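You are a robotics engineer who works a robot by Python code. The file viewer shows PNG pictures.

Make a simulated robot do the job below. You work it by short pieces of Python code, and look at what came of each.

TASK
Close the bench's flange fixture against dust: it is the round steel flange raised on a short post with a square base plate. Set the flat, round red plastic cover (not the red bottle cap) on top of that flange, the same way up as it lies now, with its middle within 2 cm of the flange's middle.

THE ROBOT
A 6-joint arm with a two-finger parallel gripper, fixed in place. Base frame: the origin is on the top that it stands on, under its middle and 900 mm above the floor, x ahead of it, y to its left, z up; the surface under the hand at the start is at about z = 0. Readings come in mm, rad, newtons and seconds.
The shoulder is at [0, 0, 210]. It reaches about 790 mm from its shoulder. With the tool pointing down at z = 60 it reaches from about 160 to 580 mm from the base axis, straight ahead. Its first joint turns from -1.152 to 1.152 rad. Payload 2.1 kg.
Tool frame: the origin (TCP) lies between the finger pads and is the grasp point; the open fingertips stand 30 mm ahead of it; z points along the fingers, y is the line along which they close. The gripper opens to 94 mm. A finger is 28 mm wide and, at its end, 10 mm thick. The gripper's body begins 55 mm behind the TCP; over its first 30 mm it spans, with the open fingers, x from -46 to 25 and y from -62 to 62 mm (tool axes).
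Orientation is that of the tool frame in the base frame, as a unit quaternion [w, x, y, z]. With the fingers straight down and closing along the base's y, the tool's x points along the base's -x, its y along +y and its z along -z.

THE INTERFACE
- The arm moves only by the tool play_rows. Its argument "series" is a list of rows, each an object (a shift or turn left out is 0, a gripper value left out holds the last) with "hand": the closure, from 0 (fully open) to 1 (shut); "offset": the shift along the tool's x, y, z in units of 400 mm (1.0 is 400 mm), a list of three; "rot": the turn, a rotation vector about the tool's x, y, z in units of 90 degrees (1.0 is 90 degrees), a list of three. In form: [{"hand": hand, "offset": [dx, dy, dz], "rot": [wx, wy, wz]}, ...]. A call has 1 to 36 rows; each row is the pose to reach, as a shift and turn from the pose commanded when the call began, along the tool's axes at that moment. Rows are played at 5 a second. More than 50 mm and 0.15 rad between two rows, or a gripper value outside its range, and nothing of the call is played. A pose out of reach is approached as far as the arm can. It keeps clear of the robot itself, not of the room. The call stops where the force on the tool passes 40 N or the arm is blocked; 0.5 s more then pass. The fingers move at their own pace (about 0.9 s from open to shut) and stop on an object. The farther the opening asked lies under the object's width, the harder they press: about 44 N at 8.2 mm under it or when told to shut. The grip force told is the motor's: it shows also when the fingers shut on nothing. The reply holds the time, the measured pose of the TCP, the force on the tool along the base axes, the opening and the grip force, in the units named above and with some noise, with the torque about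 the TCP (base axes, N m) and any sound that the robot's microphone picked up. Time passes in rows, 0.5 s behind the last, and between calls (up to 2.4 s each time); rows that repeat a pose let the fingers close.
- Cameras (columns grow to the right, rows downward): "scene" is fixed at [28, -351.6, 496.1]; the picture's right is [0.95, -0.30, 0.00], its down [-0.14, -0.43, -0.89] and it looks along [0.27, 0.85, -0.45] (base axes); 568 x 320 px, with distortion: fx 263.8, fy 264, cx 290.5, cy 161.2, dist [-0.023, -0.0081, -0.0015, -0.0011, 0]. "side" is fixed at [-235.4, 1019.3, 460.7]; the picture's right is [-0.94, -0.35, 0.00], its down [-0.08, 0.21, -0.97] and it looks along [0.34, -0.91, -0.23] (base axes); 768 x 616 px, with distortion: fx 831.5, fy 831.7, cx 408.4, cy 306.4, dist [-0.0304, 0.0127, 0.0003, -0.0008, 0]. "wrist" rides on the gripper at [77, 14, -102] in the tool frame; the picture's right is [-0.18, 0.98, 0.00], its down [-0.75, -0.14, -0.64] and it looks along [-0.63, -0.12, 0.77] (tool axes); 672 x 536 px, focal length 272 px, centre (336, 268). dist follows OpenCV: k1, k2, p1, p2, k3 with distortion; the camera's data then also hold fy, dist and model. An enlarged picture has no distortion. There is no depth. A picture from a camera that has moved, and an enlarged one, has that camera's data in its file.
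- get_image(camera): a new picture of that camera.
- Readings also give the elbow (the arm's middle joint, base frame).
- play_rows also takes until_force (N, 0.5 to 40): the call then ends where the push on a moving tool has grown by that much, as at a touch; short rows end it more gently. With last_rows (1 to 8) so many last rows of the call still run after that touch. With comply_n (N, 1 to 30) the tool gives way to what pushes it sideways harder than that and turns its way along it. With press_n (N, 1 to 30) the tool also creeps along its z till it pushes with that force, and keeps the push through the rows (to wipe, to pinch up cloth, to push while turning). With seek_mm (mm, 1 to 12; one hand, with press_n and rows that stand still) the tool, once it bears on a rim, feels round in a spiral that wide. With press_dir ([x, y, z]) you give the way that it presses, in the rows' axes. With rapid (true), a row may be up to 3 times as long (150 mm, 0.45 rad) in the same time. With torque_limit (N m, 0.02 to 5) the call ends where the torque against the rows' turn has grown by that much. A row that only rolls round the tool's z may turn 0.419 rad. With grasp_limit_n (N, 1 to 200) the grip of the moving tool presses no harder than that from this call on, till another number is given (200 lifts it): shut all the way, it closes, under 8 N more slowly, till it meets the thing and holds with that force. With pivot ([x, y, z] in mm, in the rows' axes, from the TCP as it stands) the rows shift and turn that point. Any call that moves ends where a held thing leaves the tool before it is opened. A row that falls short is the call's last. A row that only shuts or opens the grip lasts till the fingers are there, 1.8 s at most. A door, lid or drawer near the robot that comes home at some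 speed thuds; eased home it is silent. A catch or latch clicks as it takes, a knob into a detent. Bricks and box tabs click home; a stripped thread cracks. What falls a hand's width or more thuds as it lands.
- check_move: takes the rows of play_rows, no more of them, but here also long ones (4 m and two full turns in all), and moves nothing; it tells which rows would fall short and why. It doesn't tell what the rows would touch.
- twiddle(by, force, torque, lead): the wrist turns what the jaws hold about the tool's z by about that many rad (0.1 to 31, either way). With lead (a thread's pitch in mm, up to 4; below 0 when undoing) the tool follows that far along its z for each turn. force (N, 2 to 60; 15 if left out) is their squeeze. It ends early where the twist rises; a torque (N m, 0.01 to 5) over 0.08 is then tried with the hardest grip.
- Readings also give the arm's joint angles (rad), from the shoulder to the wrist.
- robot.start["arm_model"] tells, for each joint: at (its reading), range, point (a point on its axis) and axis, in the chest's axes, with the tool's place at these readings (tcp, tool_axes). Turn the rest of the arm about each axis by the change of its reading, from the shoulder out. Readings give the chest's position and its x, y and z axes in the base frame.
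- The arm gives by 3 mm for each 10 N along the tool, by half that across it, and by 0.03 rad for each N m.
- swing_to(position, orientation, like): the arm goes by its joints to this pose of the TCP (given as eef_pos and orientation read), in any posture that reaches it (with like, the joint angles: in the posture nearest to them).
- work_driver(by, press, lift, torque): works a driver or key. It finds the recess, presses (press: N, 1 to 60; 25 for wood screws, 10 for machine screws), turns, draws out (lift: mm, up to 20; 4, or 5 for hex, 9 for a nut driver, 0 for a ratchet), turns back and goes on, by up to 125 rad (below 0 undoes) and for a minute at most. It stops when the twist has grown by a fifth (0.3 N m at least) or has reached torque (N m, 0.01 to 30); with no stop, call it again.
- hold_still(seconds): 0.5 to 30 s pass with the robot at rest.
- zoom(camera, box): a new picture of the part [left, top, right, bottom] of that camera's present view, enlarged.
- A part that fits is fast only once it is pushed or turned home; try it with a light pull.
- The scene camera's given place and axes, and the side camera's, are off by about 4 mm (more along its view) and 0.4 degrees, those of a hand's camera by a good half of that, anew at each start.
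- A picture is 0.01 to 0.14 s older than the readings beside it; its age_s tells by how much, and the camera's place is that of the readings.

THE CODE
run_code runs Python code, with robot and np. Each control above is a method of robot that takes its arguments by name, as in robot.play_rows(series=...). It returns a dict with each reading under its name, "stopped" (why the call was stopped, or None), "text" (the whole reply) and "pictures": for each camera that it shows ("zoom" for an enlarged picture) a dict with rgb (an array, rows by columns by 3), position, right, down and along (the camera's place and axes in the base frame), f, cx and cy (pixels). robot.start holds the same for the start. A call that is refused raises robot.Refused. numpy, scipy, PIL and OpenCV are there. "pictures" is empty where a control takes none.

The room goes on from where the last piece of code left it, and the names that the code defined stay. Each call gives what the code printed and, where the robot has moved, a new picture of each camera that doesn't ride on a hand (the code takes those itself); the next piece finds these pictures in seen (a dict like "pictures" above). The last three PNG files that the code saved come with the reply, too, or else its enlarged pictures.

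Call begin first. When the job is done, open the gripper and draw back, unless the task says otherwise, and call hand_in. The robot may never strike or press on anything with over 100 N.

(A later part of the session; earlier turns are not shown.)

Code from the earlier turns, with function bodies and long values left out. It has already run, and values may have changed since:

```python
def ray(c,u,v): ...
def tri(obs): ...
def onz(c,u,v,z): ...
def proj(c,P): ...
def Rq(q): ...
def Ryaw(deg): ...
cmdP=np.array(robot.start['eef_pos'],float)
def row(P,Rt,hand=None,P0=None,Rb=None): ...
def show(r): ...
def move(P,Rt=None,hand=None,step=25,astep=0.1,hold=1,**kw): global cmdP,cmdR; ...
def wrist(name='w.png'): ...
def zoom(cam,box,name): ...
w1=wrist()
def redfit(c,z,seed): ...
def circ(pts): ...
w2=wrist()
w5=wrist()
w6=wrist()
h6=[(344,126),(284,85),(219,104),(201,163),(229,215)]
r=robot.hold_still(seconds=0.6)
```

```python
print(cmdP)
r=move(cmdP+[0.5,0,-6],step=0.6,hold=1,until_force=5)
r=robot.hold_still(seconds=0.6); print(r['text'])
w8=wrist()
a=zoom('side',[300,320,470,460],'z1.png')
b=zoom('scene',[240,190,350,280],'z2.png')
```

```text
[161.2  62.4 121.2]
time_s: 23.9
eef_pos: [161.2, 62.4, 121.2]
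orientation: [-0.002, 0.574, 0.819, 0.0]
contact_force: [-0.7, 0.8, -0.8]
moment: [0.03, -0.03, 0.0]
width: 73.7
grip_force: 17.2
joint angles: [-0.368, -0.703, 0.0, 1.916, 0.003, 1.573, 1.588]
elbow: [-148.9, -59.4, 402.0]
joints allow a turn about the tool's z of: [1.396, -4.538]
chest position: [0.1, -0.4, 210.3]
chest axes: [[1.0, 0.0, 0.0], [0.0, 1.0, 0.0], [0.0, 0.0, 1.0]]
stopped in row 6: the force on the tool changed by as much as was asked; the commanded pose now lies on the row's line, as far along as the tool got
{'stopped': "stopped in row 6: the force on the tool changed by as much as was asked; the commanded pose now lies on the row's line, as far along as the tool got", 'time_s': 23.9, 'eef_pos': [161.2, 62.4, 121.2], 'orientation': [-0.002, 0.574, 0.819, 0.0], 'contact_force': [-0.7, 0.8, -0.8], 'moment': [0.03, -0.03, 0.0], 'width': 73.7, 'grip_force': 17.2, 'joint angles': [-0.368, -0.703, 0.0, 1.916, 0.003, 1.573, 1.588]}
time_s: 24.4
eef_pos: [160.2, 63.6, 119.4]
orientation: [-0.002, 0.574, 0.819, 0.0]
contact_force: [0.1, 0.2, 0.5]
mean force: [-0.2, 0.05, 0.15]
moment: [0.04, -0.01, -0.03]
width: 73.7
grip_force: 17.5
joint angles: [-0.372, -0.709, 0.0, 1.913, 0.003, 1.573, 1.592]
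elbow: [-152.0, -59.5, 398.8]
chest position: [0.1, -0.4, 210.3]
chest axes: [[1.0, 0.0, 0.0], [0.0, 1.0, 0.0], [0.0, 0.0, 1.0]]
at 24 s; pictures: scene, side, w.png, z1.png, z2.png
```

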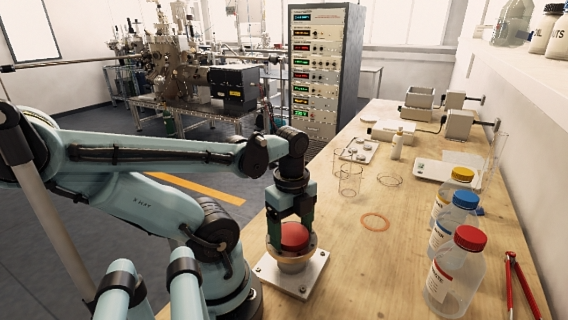

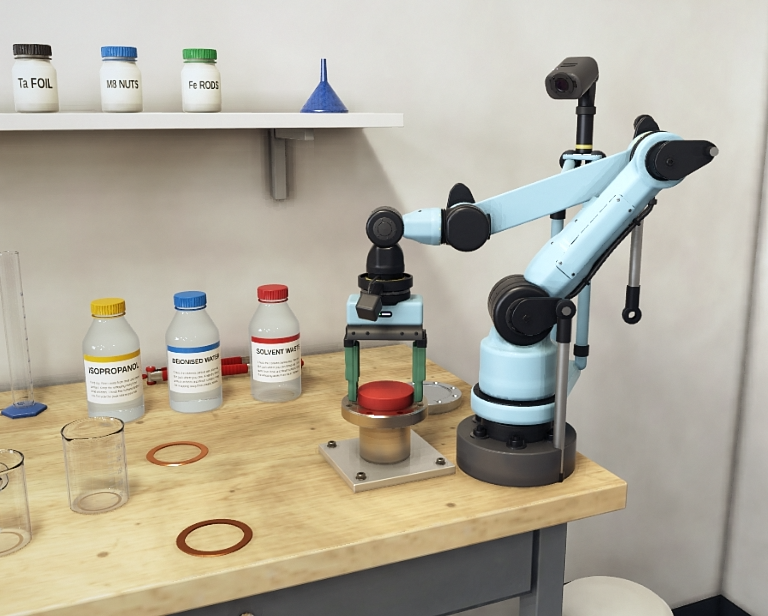

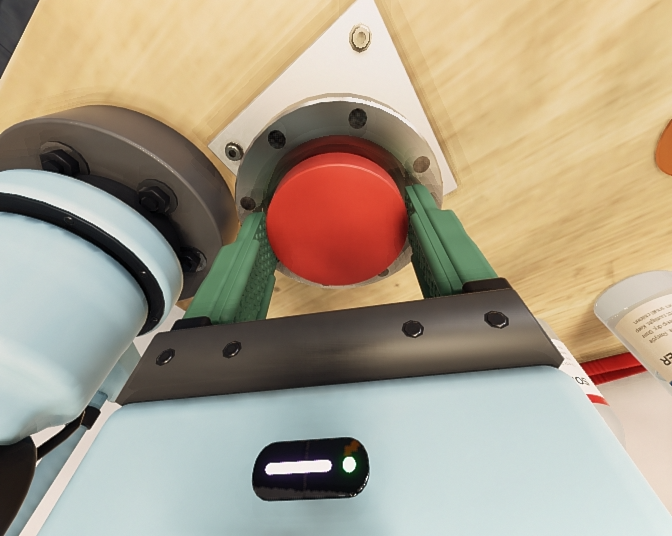

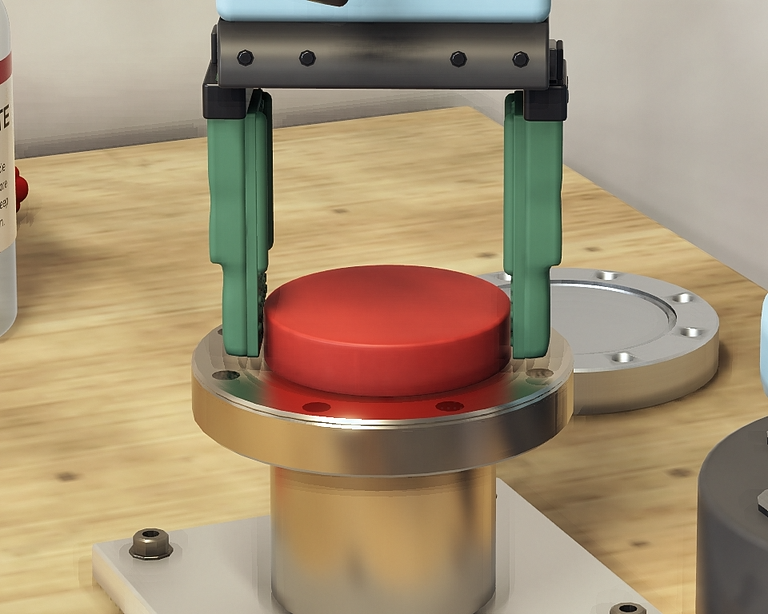

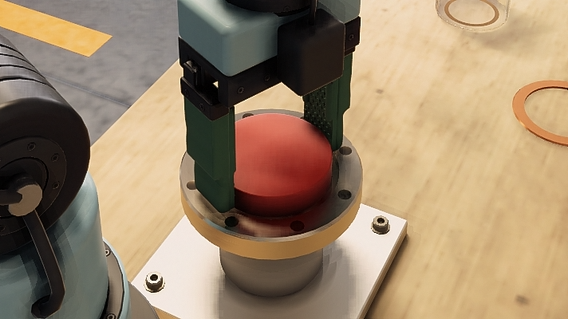

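```python
r=robot.play_rows(series=[{'hand':0.18},{'hand':0.14},{'hand':0.08},{'hand':0.0},{'hand':0.0},{'hand':0.0}]); print(r['text'])
if r['width']>88:
    r=move(cmdP+[0,0,50],step=8,hold=1)
w9=wrist()
a=zoom('side',[300,320,470,460],'z1.png')
b=zoom('scene',[240,190,350,280],'z2.png')
```

```text
time_s: 26.2
eef_pos: [160.3, 63.6, 119.4]
orientation: [-0.002, 0.574, 0.819, 0.0]
contact_force: [1.1, 0.1, -1.2]
mean force: [-0.01, 0.02, -0.1]
moment: [0.0, 0.01, -0.04]
width: 93.9
grip_force: 0.1
joint angles: [-0.372, -0.709, 0.0, 1.913, 0.003, 1.573, 1.592]
elbow: [-152.0, -59.5, 398.8]
joints allow a turn about the tool's z of: [1.396, -4.538]
chest position: [0.1, -0.4, 210.3]
chest axes: [[1.0, 0.0, 0.0], [0.0, 1.0, 0.0], [0.0, 0.0, 1.0]]
{'stopped': None, 'time_s': 27.9, 'eef_pos': [160.0, 64.0, 168.2], 'orientation': [-0.002, 0.574, 0.819, 0.0], 'contact_force': [0.1, 0.1, 1.3], 'moment': [-0.03, 0.01, 0.02], 'width': 93.9, 'grip_force': 0.0, 'joint angles': [-0.379, -0.784, 0.0, 1.662, 0.003, 1.573, 1.6]}
at 28 s; pictures: scene, side, w.png, z1.png, z2.png
```

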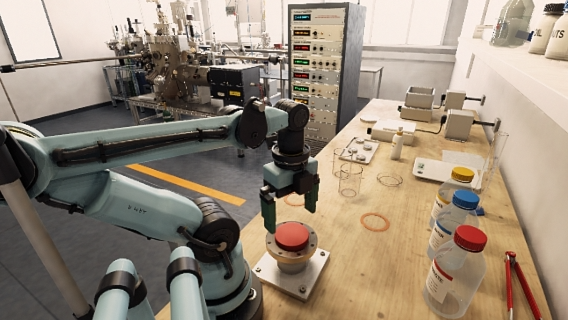

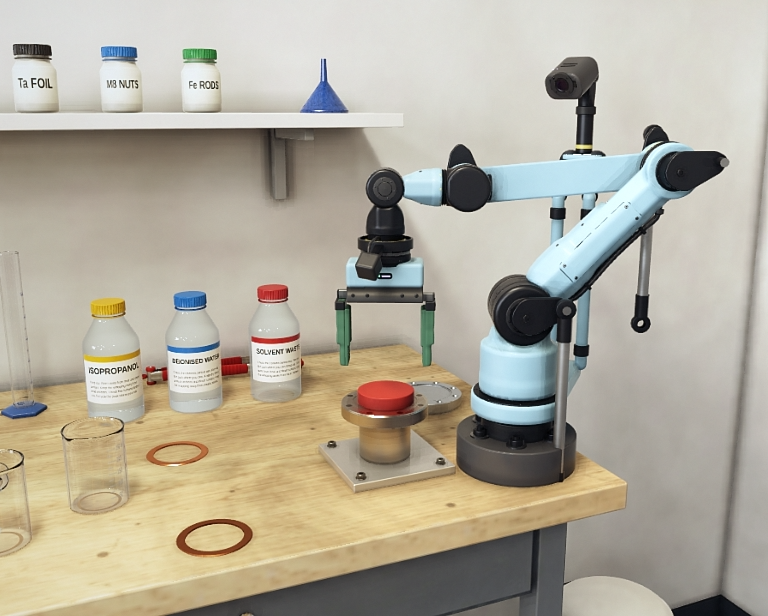

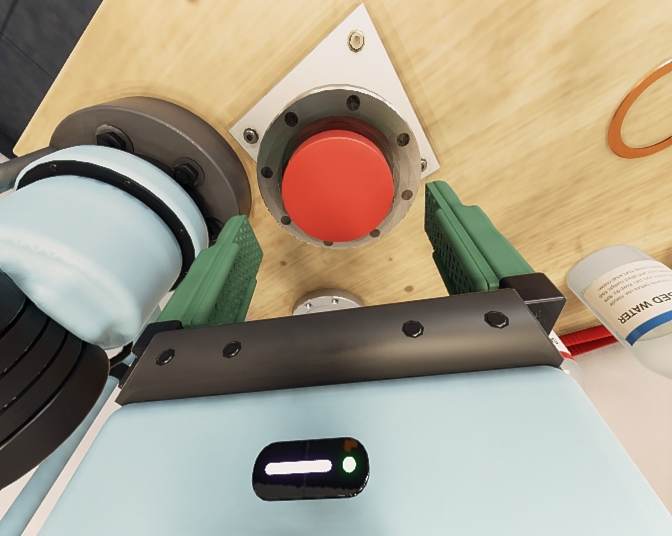

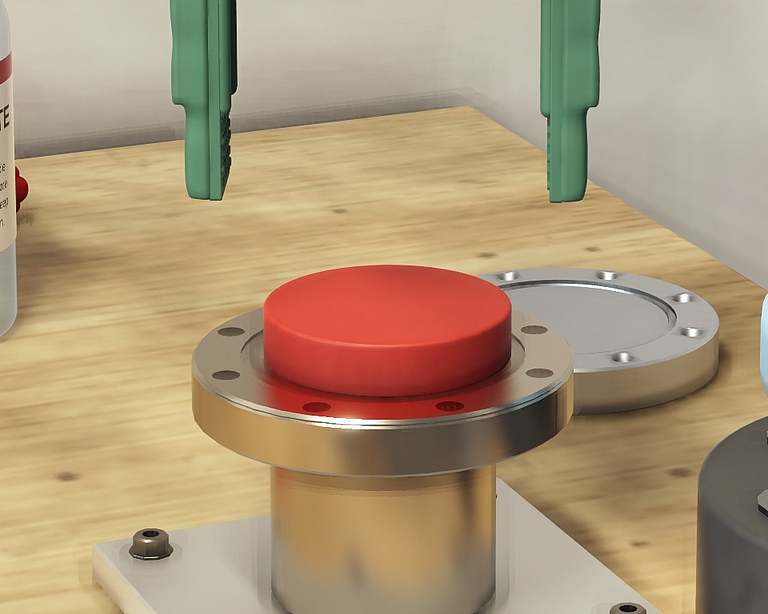

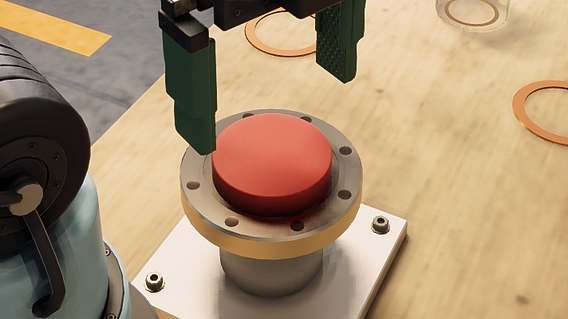

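```python
h9=[(353,102),(403,139),(408,194),(375,233),(329,242),(286,219),(269,173),(291,118)]
print('flange',circ(np.array([onz(w9,*h,87)[:2] for h in h9])))
top=[(282,190),(394,188),(338,242),(338,137),(297,152),(378,152),(299,226),(377,226)]
print('cover',circ(np.array([onz(w9,*h,102)[:2] for h in top])))
r=move([270,90,280],step=20,hold=2)
r=robot.hold_still(seconds=2)
w10=wrist()
a=zoom('side',[300,320,470,460],'z1.png')
b=zoom('scene',[240,190,350,280],'z2.png')
```

```text
flange (array([162.1,  64.6]), np.float64(99.3), np.float64(0.47))
cover (array([161.2,  62.3]), np.float64(73.2), np.float64(0.33))
{'stopped': None, 'time_s': 30.0, 'eef_pos': [271.3, 91.9, 278.5], 'orientation': [-0.002, 0.575, 0.818, 0.0], 'contact_force': [-0.5, -1.2, 0.9], 'moment': [0.0, 0.01, 0.03], 'width': 93.9, 'grip_force': 0.1, 'joint angles': [-0.323, -0.251, 0.0, 1.482, 0.003, 1.573, 1.543]}
at 32 s; pictures: scene, side, w.png, z1.png, z2.png
```

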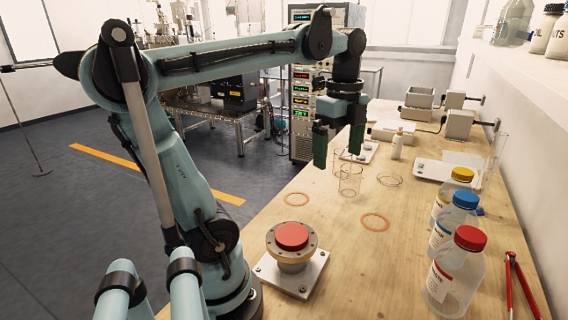

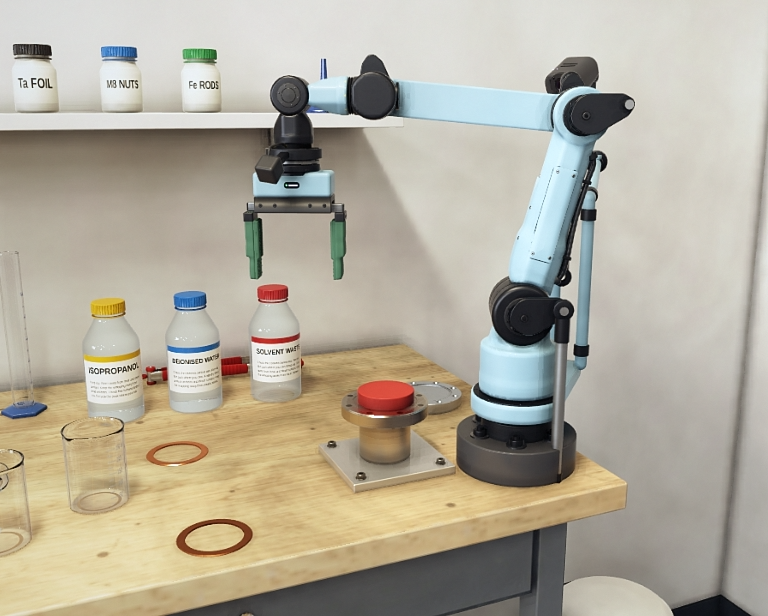

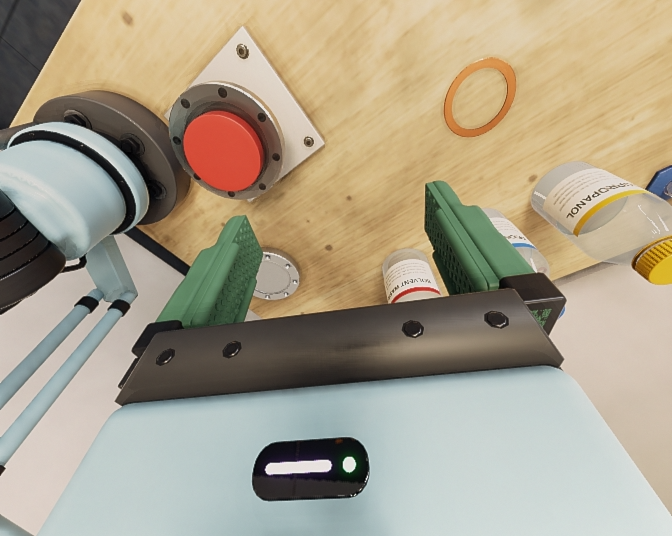

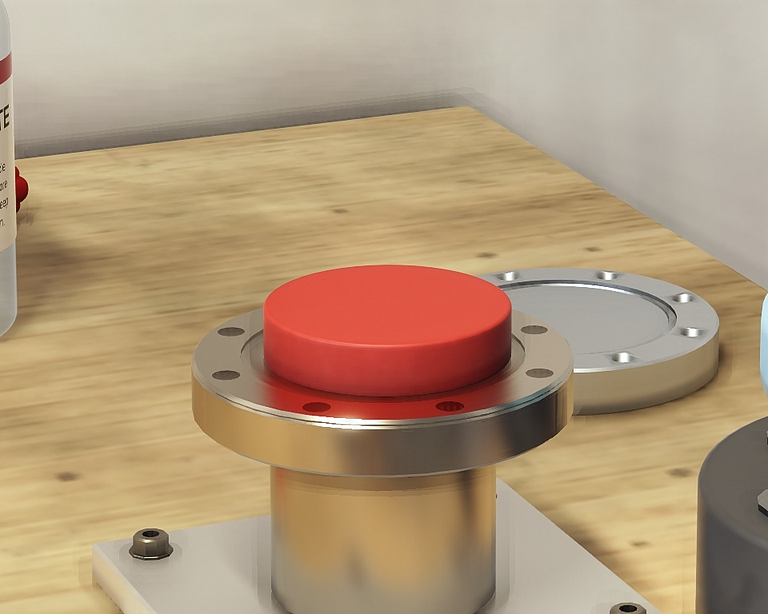

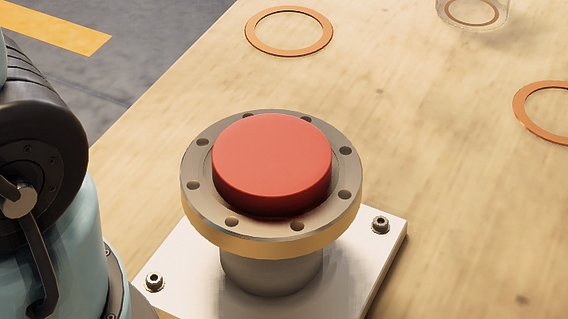

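Request:
hand_in()

```text
Handed in.
```

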